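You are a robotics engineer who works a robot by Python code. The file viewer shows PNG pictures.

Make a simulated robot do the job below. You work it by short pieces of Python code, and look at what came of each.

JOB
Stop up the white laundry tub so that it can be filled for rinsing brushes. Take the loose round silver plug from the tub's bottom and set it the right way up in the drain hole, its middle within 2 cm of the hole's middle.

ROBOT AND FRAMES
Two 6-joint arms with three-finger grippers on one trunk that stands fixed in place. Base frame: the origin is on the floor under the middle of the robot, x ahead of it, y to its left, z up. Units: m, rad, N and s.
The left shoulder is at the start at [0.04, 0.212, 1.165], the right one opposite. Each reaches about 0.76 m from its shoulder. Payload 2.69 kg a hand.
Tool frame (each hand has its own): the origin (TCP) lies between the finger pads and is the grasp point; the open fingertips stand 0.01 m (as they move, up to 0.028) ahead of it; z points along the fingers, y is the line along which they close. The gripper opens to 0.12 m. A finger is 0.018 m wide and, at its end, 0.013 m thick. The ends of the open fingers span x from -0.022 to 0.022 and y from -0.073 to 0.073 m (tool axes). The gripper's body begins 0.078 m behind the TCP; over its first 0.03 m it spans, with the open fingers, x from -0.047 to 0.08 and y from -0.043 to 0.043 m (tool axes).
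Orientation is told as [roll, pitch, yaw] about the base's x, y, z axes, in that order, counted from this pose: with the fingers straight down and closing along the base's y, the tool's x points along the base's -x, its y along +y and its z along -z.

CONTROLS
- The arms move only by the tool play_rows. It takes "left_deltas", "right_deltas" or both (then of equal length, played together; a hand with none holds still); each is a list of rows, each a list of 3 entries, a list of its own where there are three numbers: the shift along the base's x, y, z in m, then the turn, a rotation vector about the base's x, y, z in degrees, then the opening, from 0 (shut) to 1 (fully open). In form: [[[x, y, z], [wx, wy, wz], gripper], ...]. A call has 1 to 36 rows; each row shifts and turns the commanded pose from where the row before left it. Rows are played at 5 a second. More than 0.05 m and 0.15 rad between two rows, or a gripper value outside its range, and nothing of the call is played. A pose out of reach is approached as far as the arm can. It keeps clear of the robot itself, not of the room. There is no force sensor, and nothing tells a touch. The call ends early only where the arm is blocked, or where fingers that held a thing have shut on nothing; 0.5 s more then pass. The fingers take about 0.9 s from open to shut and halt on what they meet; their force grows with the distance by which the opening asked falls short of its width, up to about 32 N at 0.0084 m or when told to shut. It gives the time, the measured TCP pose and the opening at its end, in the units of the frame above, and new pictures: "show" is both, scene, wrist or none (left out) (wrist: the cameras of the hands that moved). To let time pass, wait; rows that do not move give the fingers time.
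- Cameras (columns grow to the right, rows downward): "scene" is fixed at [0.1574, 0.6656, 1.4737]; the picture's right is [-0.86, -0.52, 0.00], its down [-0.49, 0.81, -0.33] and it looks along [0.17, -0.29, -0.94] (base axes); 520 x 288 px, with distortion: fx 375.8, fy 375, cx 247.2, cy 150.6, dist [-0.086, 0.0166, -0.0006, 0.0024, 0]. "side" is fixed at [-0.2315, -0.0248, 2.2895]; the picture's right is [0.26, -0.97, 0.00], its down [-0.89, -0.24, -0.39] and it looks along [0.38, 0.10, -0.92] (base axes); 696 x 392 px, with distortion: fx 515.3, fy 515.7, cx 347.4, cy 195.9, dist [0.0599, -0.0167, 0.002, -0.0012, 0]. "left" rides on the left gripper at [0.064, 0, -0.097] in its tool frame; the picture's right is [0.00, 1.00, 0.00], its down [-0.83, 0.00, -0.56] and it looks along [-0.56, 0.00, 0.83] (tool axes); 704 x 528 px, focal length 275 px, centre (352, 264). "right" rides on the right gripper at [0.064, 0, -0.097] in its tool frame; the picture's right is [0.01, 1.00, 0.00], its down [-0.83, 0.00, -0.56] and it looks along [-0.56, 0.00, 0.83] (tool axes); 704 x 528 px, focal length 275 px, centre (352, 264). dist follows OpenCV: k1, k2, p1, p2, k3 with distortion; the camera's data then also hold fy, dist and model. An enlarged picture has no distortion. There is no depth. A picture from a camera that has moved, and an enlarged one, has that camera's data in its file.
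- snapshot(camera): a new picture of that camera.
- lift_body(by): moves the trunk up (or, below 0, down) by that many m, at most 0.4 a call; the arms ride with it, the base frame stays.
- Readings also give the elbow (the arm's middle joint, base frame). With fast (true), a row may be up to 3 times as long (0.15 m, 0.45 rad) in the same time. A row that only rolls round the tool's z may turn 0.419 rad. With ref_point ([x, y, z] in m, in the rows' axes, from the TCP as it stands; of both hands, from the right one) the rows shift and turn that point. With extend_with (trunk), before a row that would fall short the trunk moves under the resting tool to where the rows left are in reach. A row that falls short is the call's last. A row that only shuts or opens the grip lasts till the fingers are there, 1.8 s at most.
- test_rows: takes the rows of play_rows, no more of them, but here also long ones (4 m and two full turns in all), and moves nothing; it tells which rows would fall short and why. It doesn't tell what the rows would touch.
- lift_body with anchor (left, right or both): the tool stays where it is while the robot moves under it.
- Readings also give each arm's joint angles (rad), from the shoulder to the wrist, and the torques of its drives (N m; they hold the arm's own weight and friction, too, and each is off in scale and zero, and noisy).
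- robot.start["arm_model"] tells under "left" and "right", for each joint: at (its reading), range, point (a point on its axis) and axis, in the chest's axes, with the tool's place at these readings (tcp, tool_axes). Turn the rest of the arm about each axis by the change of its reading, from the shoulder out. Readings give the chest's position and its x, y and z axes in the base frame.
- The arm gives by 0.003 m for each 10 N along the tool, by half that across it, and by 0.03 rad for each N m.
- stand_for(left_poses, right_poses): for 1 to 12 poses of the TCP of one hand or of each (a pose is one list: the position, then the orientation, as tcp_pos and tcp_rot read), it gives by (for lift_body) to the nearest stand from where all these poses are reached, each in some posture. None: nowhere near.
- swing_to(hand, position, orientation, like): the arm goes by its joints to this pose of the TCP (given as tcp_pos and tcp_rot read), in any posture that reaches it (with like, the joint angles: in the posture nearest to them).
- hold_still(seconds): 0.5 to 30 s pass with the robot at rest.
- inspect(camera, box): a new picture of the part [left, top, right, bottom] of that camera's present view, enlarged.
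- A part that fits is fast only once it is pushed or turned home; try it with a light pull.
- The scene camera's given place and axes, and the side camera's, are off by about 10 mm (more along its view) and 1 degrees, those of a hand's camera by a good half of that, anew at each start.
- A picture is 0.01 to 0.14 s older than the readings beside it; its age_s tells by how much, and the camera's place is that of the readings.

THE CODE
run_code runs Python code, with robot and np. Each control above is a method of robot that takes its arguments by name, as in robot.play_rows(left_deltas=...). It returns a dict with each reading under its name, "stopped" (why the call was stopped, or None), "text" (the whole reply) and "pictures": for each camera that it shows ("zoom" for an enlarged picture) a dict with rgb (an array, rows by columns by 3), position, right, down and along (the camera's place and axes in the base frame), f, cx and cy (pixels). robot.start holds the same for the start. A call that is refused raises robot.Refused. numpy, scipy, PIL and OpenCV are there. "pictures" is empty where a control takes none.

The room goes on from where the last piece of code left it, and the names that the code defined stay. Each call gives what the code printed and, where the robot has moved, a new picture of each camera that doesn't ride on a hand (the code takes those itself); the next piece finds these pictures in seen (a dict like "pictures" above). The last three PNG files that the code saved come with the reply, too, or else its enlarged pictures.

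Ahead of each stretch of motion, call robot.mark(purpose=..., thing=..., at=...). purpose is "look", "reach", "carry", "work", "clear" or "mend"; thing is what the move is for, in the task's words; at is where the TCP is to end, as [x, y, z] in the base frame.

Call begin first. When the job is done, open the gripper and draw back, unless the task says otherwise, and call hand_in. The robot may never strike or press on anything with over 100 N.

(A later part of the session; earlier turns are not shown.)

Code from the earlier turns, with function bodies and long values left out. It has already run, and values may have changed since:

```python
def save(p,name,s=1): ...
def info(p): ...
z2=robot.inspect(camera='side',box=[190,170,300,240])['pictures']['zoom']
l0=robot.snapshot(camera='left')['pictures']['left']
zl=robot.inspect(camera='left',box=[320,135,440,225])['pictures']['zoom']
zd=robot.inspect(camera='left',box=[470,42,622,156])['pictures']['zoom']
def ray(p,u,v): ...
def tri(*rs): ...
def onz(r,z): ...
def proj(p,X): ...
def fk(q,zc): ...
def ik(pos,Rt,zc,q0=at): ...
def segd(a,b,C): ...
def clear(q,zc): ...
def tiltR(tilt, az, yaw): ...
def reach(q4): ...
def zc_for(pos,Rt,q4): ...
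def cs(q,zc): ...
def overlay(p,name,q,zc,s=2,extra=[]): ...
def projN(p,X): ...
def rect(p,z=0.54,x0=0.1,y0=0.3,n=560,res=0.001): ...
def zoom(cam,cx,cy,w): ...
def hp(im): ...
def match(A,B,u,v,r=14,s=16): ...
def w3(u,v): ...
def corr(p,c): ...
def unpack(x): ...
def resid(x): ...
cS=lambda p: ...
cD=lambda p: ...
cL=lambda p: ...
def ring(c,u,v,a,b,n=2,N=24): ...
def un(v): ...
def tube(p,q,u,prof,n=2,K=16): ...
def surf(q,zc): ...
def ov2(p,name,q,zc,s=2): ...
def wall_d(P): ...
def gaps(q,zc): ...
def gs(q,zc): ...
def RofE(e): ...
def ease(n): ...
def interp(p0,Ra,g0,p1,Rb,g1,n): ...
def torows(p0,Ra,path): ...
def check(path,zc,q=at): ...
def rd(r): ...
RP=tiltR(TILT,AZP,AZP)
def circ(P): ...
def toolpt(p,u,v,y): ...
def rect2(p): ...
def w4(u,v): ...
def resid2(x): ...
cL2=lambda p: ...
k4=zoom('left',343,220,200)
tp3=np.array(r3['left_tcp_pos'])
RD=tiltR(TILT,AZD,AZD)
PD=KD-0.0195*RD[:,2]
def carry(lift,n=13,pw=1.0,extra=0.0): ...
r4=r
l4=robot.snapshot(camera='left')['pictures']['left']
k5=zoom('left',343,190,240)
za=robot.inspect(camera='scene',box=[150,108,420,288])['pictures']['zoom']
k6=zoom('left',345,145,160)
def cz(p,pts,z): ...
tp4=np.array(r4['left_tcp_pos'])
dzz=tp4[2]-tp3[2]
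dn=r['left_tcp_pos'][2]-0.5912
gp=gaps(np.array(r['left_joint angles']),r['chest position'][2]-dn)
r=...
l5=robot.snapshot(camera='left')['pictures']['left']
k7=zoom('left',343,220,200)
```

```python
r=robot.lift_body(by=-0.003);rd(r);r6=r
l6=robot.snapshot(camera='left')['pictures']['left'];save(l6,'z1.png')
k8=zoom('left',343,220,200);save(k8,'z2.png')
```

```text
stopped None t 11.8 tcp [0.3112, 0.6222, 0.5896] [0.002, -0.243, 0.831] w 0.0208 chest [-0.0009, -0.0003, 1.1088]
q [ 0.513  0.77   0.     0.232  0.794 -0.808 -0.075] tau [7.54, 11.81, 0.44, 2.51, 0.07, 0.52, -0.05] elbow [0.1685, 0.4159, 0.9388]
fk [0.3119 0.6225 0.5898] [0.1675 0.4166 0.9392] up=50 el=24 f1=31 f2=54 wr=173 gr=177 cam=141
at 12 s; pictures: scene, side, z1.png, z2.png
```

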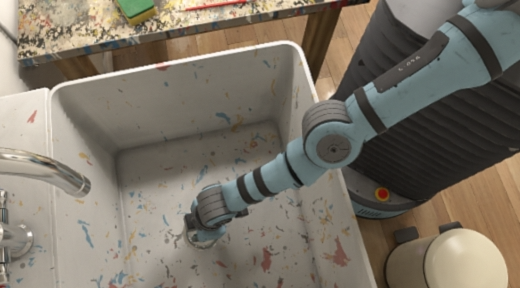

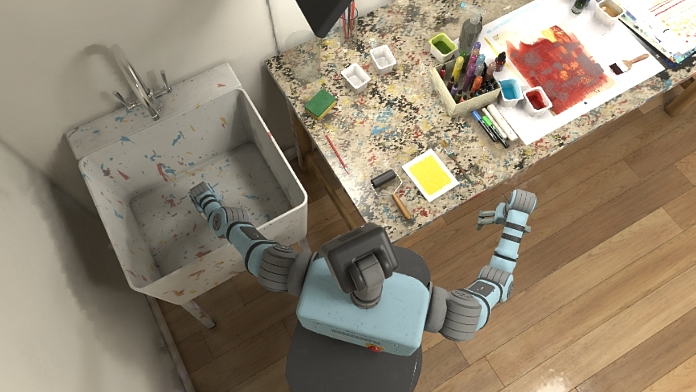

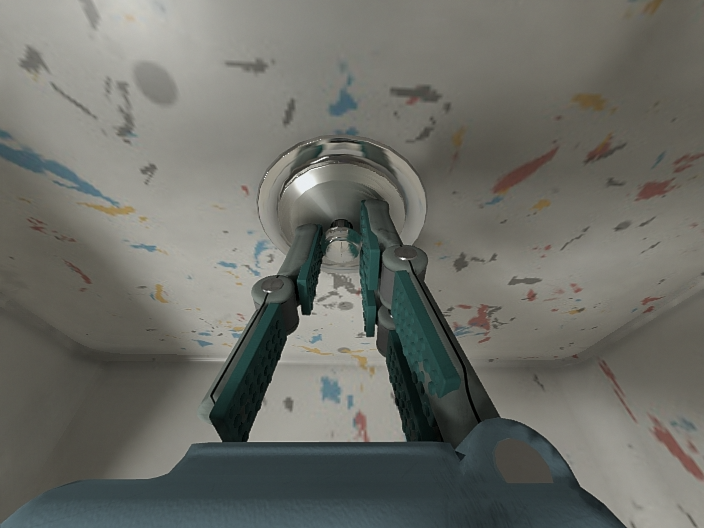

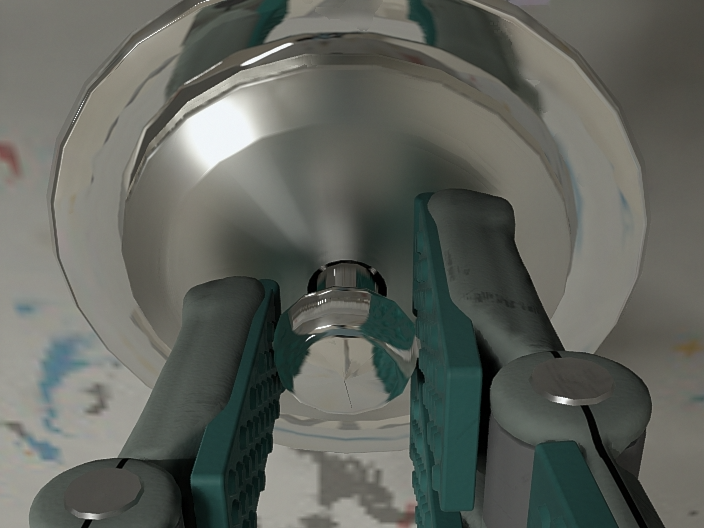

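```python
a=np.array(r6['left_tcp_pos'])+[0,0,0.06];b=np.array([0.305,0.595,0.79])
path=interp(a,RD,0.45,b,RD,1.0,6)
qq=np.array(r6['left_joint angles'])+[0,0,0,.3,0,0,0];mg=1
for p,R,g in path:
    qq,e=ik(p,R,1.169,qq);mg=min(mg,min(gaps(qq,1.169).values()));print(qq.round(2),e.round(4),gs(qq,1.169),np.linalg.norm(fk(qq,1.169)[0][5]-[0.366,0.674,1.05]).round(3))
robot.mark(purpose='clear',thing='silver plug in the drain hole',at=[float(v) for v in b])
r=robot.play_rows(left_deltas=[[[0,0,0],[0,0,0],0.45]]);rd(r)
if r['left_grip_width']>0.04:
    r=robot.lift_body(by=0.06);rd(r)
    if mg>0.02:
        r=robot.play_rows(left_deltas=torows(a,RD,path));rd(r)
l7=robot.snapshot(camera='left')['pictures']['left'];save(l7,'z1.png')
u,v=proj(cL(l7),[0.3138,0.6235,0.555]);k9=zoom('left',u,v,130);save(k9,'z2.png')
k10=zoom('side',213,209,100);save(k10,'z3.png')
```

```text
[ 0.3   0.81  0.    0.59  0.81 -0.94  0.15] 0.0 up=99 el=68 f1=61 f2=67 wr=177 gr=180 cam=144 0.218
[ 0.15  0.88  0.    0.86  0.84 -1.04  0.31] 0.0 up=106 el=73 f1=68 f2=72 wr=171 gr=179 cam=142 0.201
[ 0.03  0.97  0.    1.07  0.91 -1.11  0.46] 0.0 up=121 el=91 f1=88 f2=91 wr=172 gr=180 cam=139 0.183
[-0.07  1.08  0.    1.24  0.99 -1.14  0.58] 0.0 up=142 el=117 f1=116 f2=117 wr=178 gr=179 cam=136 0.169
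[-0.16  1.18  0.    1.35  1.07 -1.14  0.68] 0.0 up=166 el=144 f1=144 f2=144 wr=187 gr=176 cam=133 0.162
[-0.21  1.25  0.    1.4   1.12 -1.13  0.73] 0.0 up=181 el=161 f1=161 f2=160 wr=193 gr=175 cam=134 0.16
stopped None t 12.6 tcp [0.3108, 0.6219, 0.5885] [0.002, -0.243, 0.831] w 0.0541 chest [-0.0007, 0.0002, 1.1088]
q [ 0.513  0.77   0.     0.23   0.791 -0.806 -0.073] tau [7.99, 11.53, 0.64, 2.69, 0.16, 0.33, -0.08] elbow [0.1659, 0.4149, 0.937]
fk [0.3111 0.6231 0.5895] [0.1675 0.4166 0.9392] up=50 el=24 f1=31 f2=54 wr=173 gr=177 cam=141
stopped None t 13.9 tcp [0.3118, 0.6218, 0.6471] [0.002, -0.243, 0.831] w 0.0541 chest [0.0007, -0.0001, 1.1679]
q [ 0.508  0.768  0.     0.234  0.794 -0.806 -0.072] tau [9.08, 12.42, 0.56, 3.16, -0.05, 0.25, -0.06] elbow [0.1658, 0.4153, 1.0004]
fk [0.3107 0.6218 0.6473] [0.1668 0.4162 0.9973] up=108 el=82 f1=71 f2=77 wr=177 gr=181 cam=144
stopped None t 15.7 tcp [0.3062, 0.5937, 0.7867] [0.0, -0.24, 0.832] w 0.1196 chest [0.0005, 0.0, 1.1679]
q [-0.197  1.237  0.     1.395  1.114 -1.133  0.717] tau [5.86, 14.34, 0.35, 0.91, -0.21, 0.34, -0.05] elbow [0.0475, 0.4885, 1.0674]
fk [0.3053 0.5936 0.7872] [0.0484 0.4895 1.0684] up=178 el=157 f1=157 f2=157 wr=191 gr=175 cam=133
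at 16 s; pictures: scene, side, z1.png, z2.png, z3.png
```

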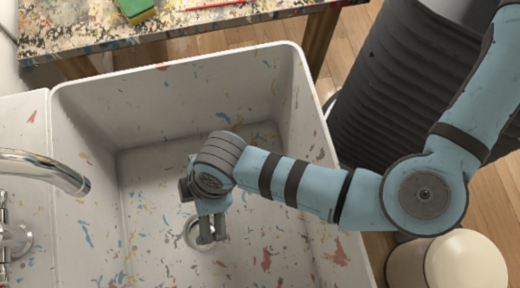

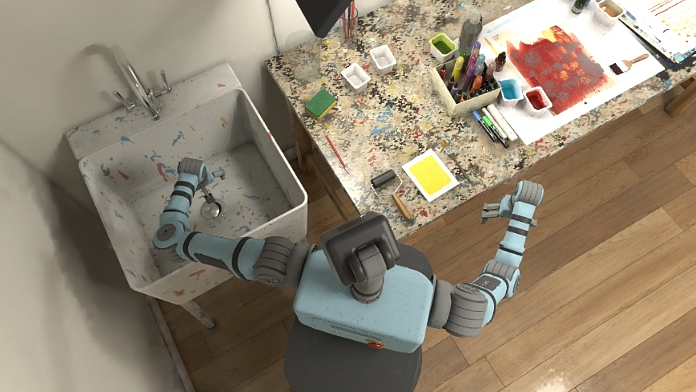

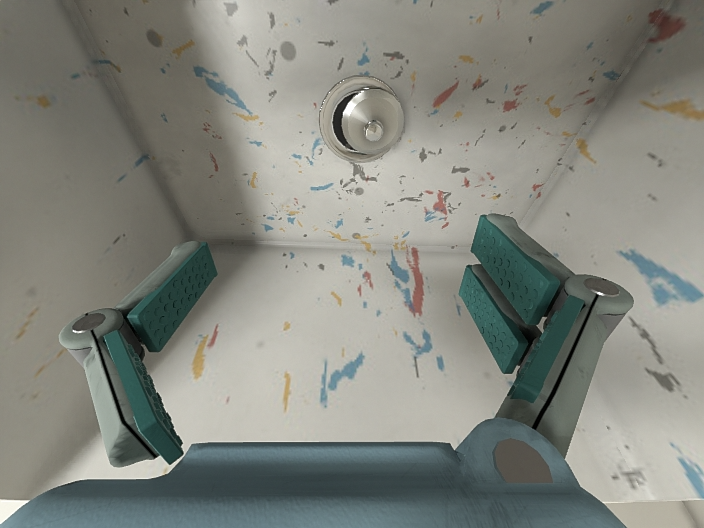

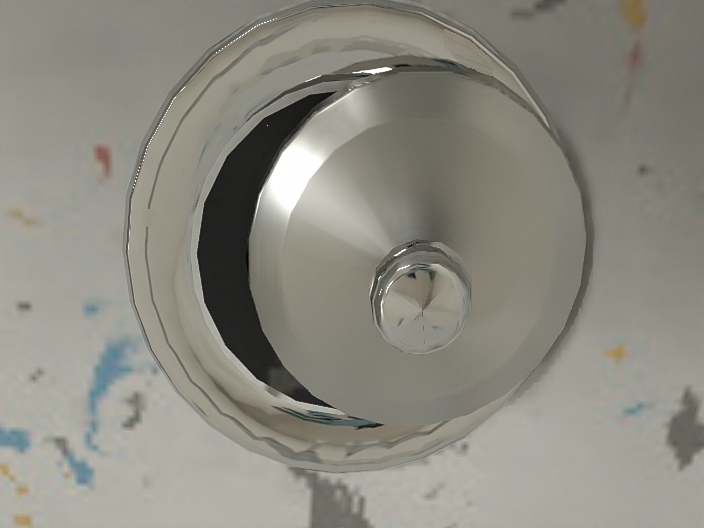

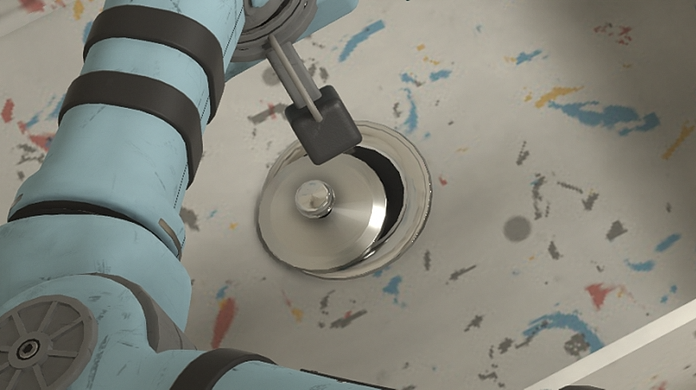

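```python
ringp=[(123,240),(345,472),(160,100),(260,17),(350,-1),(460,17),(520,72),(180,393),(260,455),(440,457)]
plugp=[(248,255),(586,245),(420,71),(410,426),(295,130),(545,122),(295,380),(530,375)]
for z in (0.551,0.554,0.557):
    print(z,'ring',cz(k9,ringp,z),'plug',cz(k9,plugp,z),circ(np.array([onz(ray(cD(k10),u,v),z) for u,v in [(258,215),(387,205),(320,272),(275,255),(368,252),(370,168),(275,170)]])))
print('apex',tri(ray(cL(k9),422,312),ray(cD(k10),313,196)))
for z in (0.572,0.575,0.578): print(z,onz(ray(cL(k9),422,312),z))
print('apex first place',tri(ray(cL(zl),339,309),ray(cD(z2),457,155)))
k11=zoom('scene',202,231,86);save(k11,'z1.png',2)
# fingertip corner heights at the pick
Rc=RofE(r6['left_tcp_rot']);tp=np.array(r6['left_tcp_pos'])
for u,v,y in [(415,197,.0104),(515,203,.0234),(278,283,-.0104)]:
    t_=toolpt(k8,u,v,y);print(t_,tp+Rc@t_)
for x in (0.022,0.0): print(tp+Rc@np.array([x,0.0104,0.028]))
```

```text
0.551 ring (array([0.3148, 0.6229]), np.float64(0.0457), np.float64(0.0006)) plug (array([0.3053, 0.6322]), np.float64(0.0342), np.float64(0.0001)) (array([0.3035, 0.6326]), np.float64(0.0346), np.float64(0.0009))
0.554 ring (array([0.3141, 0.622 ]), np.float64(0.0453), np.float64(0.0005)) plug (array([0.3047, 0.6312]), np.float64(0.0339), np.float64(0.0001)) (array([0.3026, 0.6314]), np.float64(0.0345), np.float64(0.0009))
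0.557 ring (array([0.3134, 0.6211]), np.float64(0.0449), np.float64(0.0005)) plug (array([0.3041, 0.6302]), np.float64(0.0336), np.float64(0.0002)) (array([0.3017, 0.6303]), np.float64(0.0344), np.float64(0.0009))
apex (array([0.3117, 0.6422, 0.5459]), [0.0001, 0.0001])
0.572 [0.3059 0.6331 0.572 ]
0.575 [0.3053 0.632  0.575 ]
0.578 [0.3046 0.6309 0.578 ]
apex first place (array([0.3931, 0.4469, 0.5816]), [0.0006, 0.0006])
[-0.0107  0.0104  0.112 ] [0.3285 0.6569 0.4835]
[0.0155 0.0234 0.0418] [0.2905 0.6343 0.5453]
[ 0.0159 -0.0104  0.0134] [0.3106 0.6062 0.5727]
[0.2936 0.6184 0.5571]
[0.308  0.6342 0.5624]
at 16 s; pictures: z1.png
```

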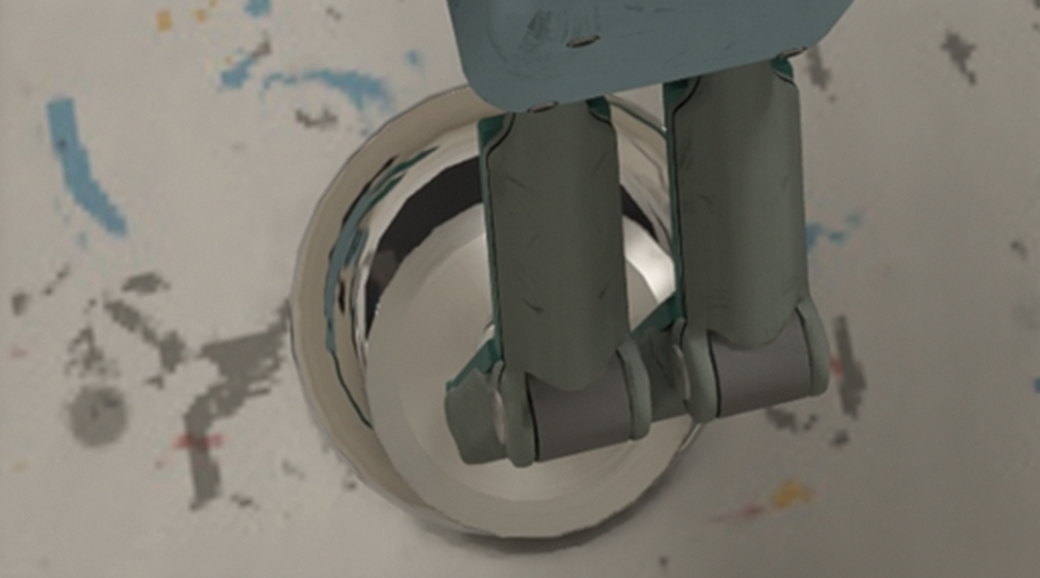

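```python
robot.mark(purpose='mend',thing='silver plug, off the middle of the drain hole',at=[0.3113,0.622,0.5945])
path=interp(b,RD,1.0,a+[0,0,0.0007],RD,0.55,7)
r=robot.play_rows(left_deltas=torows(b,RD,path),show='wrist');rd(r)
save(r['pictures']['left'],'z3.png')
dn=r['left_tcp_pos'][2]-0.5945
gp=gaps(np.array(r['left_joint angles']),r['chest position'][2]-dn);print(dn,min(gp.values()))
if r['stopped'] is None and min(gp.values())>0.015 and np.linalg.norm(np.array(r['left_tcp_pos'][:2])-a[:2])<0.004:
    r=robot.lift_body(by=-float(dn));rd(r)
l8=robot.snapshot(camera='left')['pictures']['left'];save(l8,'z1.png')
k12=zoom('left',353,205,240);save(k12,'z2.png')
```

```text
stopped None t 17.5 tcp [0.3112, 0.6209, 0.648] [-0.007, -0.246, 0.834] w 0.0658 chest [0.0008, -0.0002, 1.1679]
q [ 0.447  0.777  0.     0.328  0.813 -0.838 -0.024] tau [8.36, 12.01, 0.18, 2.77, 0.06, 0.27, -0.08] elbow [0.1546, 0.415, 0.9939]
fk [0.3106 0.6215 0.6486] [0.1554 0.4181 0.9916] up=103 el=75 f1=66 f2=72 wr=178 gr=180 cam=144
0.05349999999999999 0.022108370260277056
stopped None t 18.9 tcp [0.3108, 0.621, 0.5958] [-0.004, -0.245, 0.837] w 0.0658 chest [-0.0, -0.0002, 1.1148]
q [ 0.447  0.775  0.     0.328  0.806 -0.834 -0.021] tau [8.8, 12.83, 0.59, 2.59, 0.04, 0.31, -0.11] elbow [0.157, 0.4172, 0.9393]
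fk [0.3106 0.6218 0.595 ] [0.1555 0.4177 0.9381] up=50 el=22 f1=27 f2=51 wr=173 gr=176 cam=140
at 19 s; pictures: scene, side, z3.png, z1.png, z2.png
```

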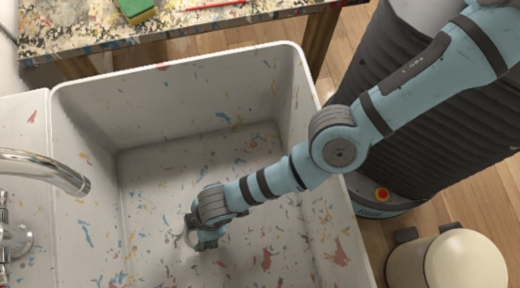

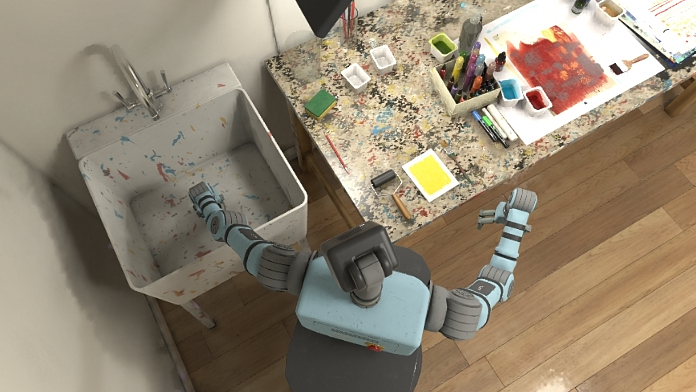

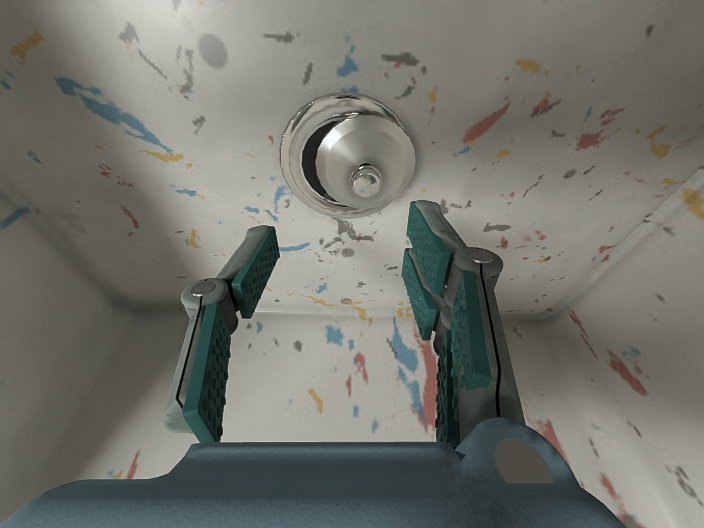

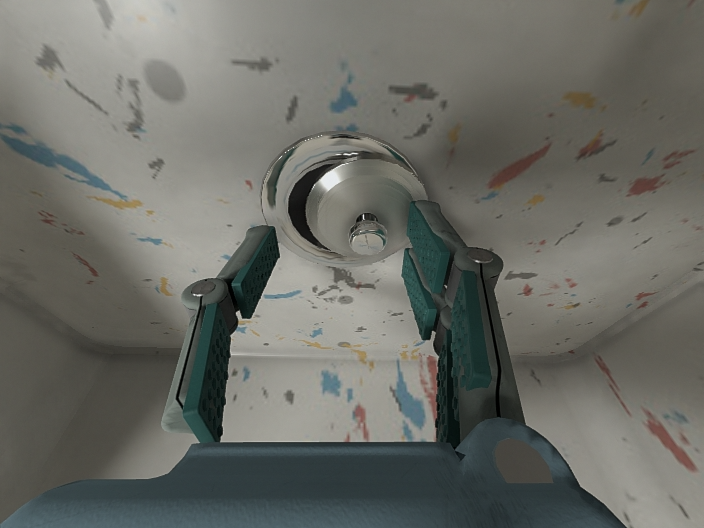

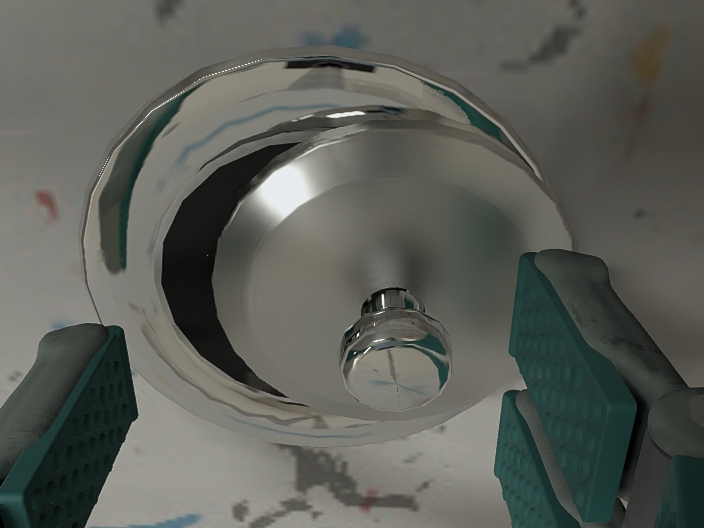

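```python
r=robot.play_rows(left_deltas=[[[0,0,0],[0,0,0],0.15]],show='wrist');rd(r)
save(r['pictures']['left'],'z1.png')
k13=zoom('left',345,205,240);save(k13,'z2.png')
```

```text
stopped None t 19.7 tcp [0.311, 0.6222, 0.5971] [-0.002, -0.246, 0.836] w 0.0208 chest [-0.0002, -0.0002, 1.1145]
q [ 0.466  0.775  0.     0.298  0.806 -0.826 -0.038] tau [8.14, 11.45, 0.27, 2.89, 0.12, 0.25, -0.01] elbow [0.1614, 0.4198, 0.9433]
fk [0.3104 0.6228 0.5951] [0.1589 0.4177 0.94  ] up=51 el=25 f1=29 f2=52 wr=173 gr=177 cam=140
at 20 s; pictures: scene, side, z1.png, z2.png
```

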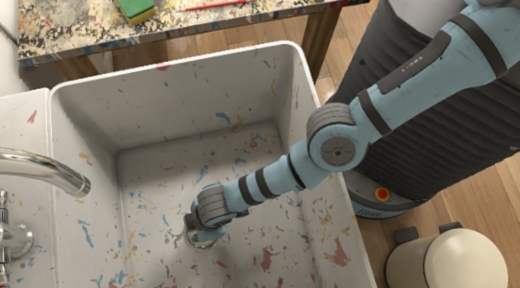

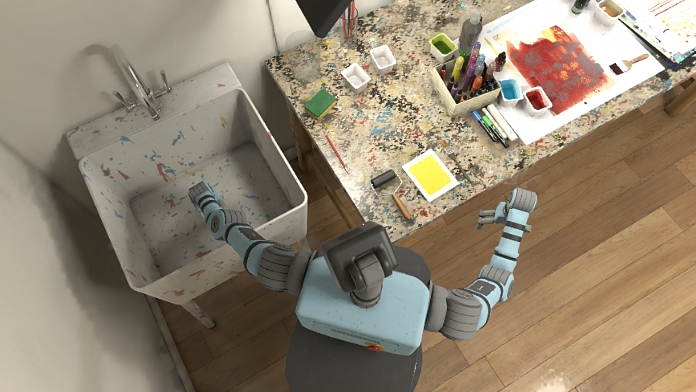

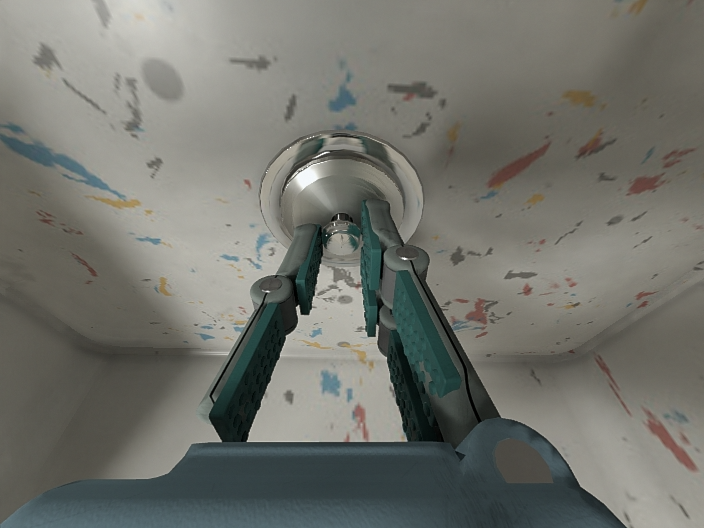

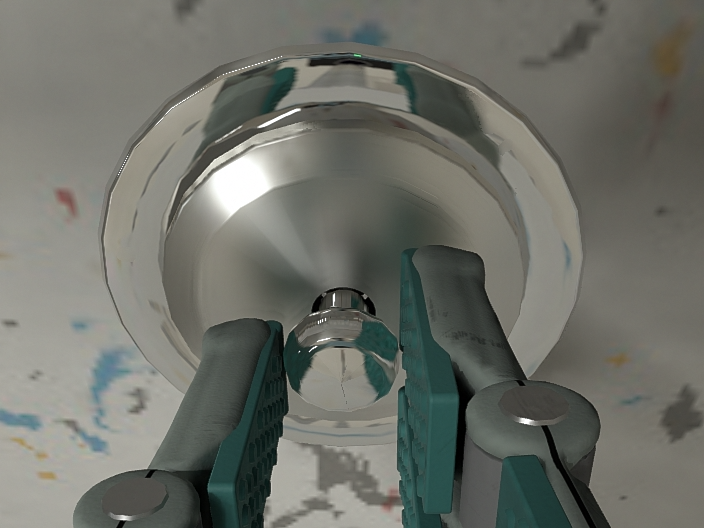

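```python
robot.mark(purpose='clear',thing='silver plug in the drain hole',at=[float(v) for v in b])
r=robot.play_rows(left_deltas=[[[0,0,0],[0,0,0],0.36]]);rd(r)
k14=zoom('left',345,205,240);save(k14,'z2.png')
```

```text
stopped None t 20.3 tcp [0.3113, 0.6221, 0.5968] [-0.002, -0.246, 0.836] w 0.0432 chest [-0.0001, -0.0001, 1.1145]
q [ 0.469  0.773  0.     0.293  0.805 -0.824 -0.042] tau [8.4, 12.27, 0.33, 2.63, 0.02, 0.31, -0.04] elbow [0.1594, 0.4165, 0.9407]
fk [0.3106 0.6219 0.5944] [0.1596 0.4173 0.94  ] up=51 el=25 f1=29 f2=52 wr=173 gr=176 cam=140
at 20 s; pictures: scene, side, z2.png
```

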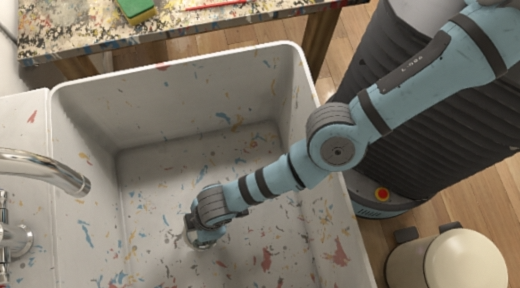

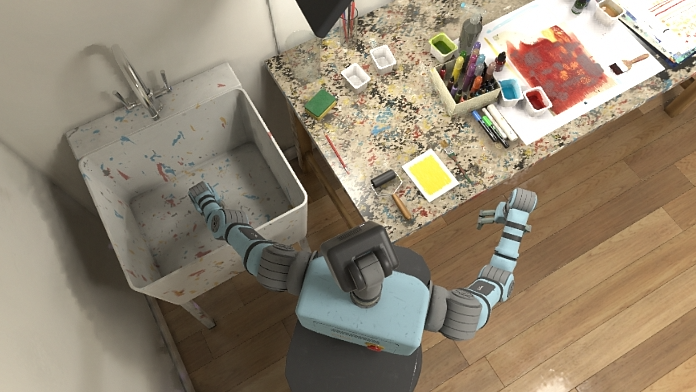

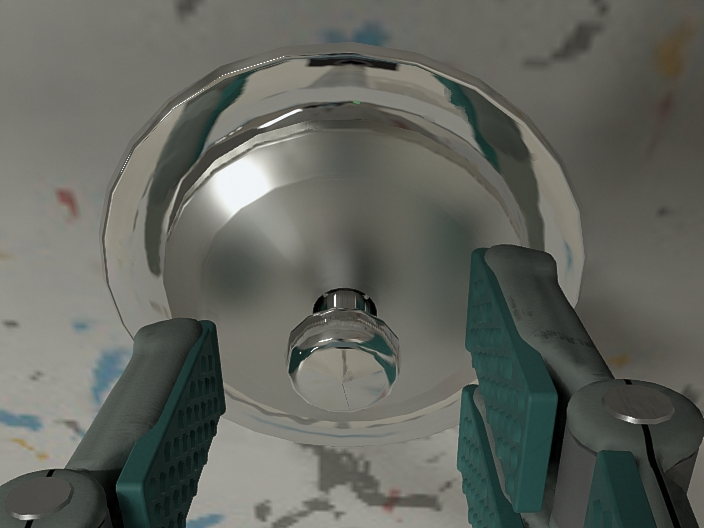

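```python
r=robot.lift_body(by=0.051);rd(r)
path=interp(a,RD,0.36,b,RD,1.0,6)
r=robot.play_rows(left_deltas=torows(a,RD,path));rd(r)
l9=robot.snapshot(camera='left')['pictures']['left'];save(l9,'z1.png')
u,v=proj(cL(l9),[0.3138,0.6235,0.553]);k15=zoom('left',u,v,140);save(k15,'z2.png')
k16=zoom('side',213,209,100);save(k16,'z3.png')
```

```text
stopped None t 21.5 tcp [0.3111, 0.6207, 0.6454] [-0.002, -0.244, 0.836] w 0.0432 chest [0.0007, 0.0011, 1.1655]
q [ 0.445  0.775  0.     0.332  0.805 -0.836 -0.017] tau [8.52, 12.72, 0.16, 2.94, -0.07, 0.29, 0.0] elbow [0.1554, 0.4195, 0.9899]
fk [0.3107 0.6216 0.6457] [0.1552 0.4177 0.9886] up=100 el=72 f1=64 f2=70 wr=177 gr=180 cam=144
stopped None t 23.1 tcp [0.3051, 0.5936, 0.7863] [-0.001, -0.243, 0.839] w 0.1202 chest [0.0004, 0.0009, 1.1654]
q [-0.209  1.246  0.     1.4    1.121 -1.124  0.73 ] tau [6.29, 13.8, 0.49, 1.21, -0.17, 0.17, -0.05] elbow [0.0473, 0.4913, 1.0694]
fk [0.3045 0.5938 0.7853] [0.0477 0.4904 1.0683] up=177 el=157 f1=157 f2=156 wr=189 gr=174 cam=132
at 23 s; pictures: scene, side, z1.png, z2.png, z3.png
```

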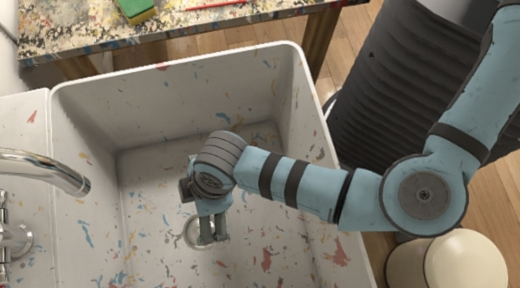

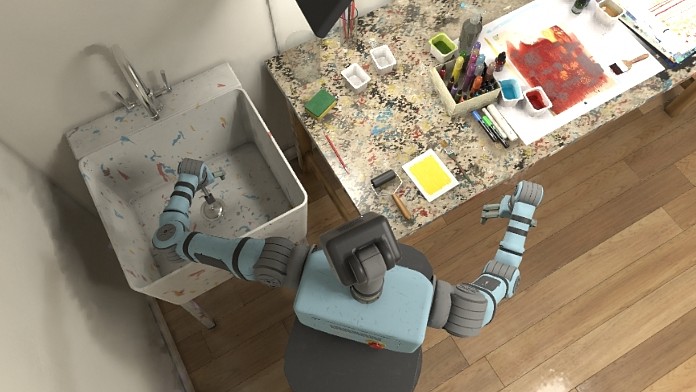

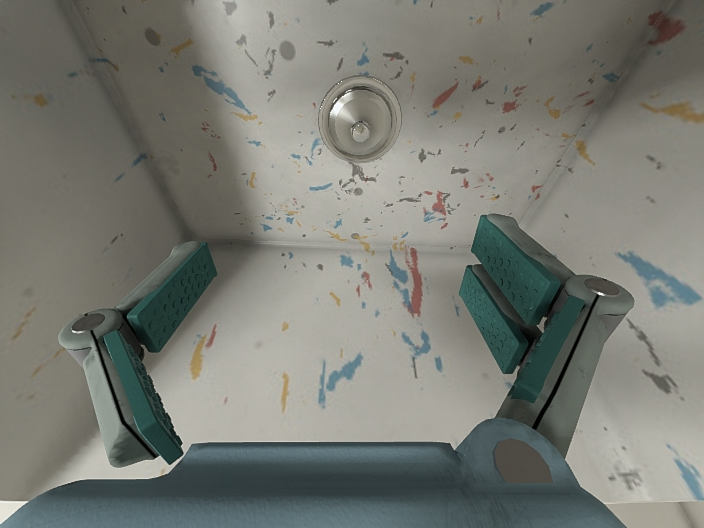

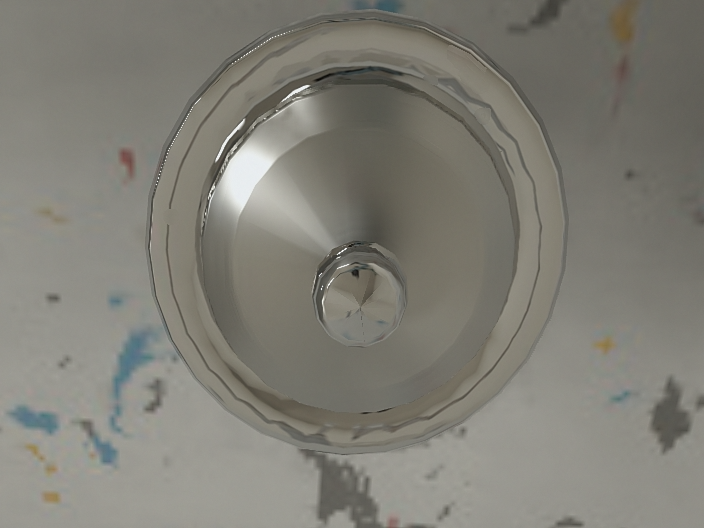

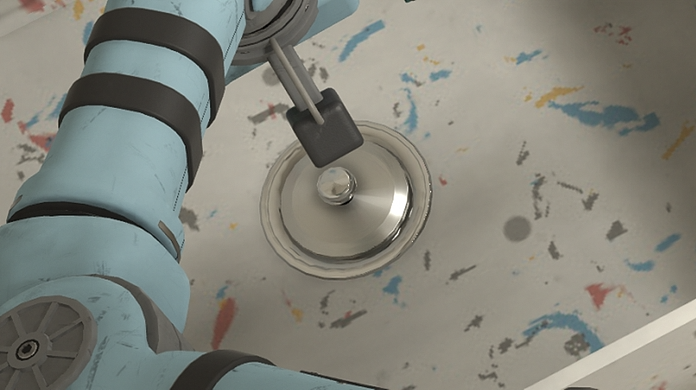

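Request:
hand_in()

```text
Handed in.
```

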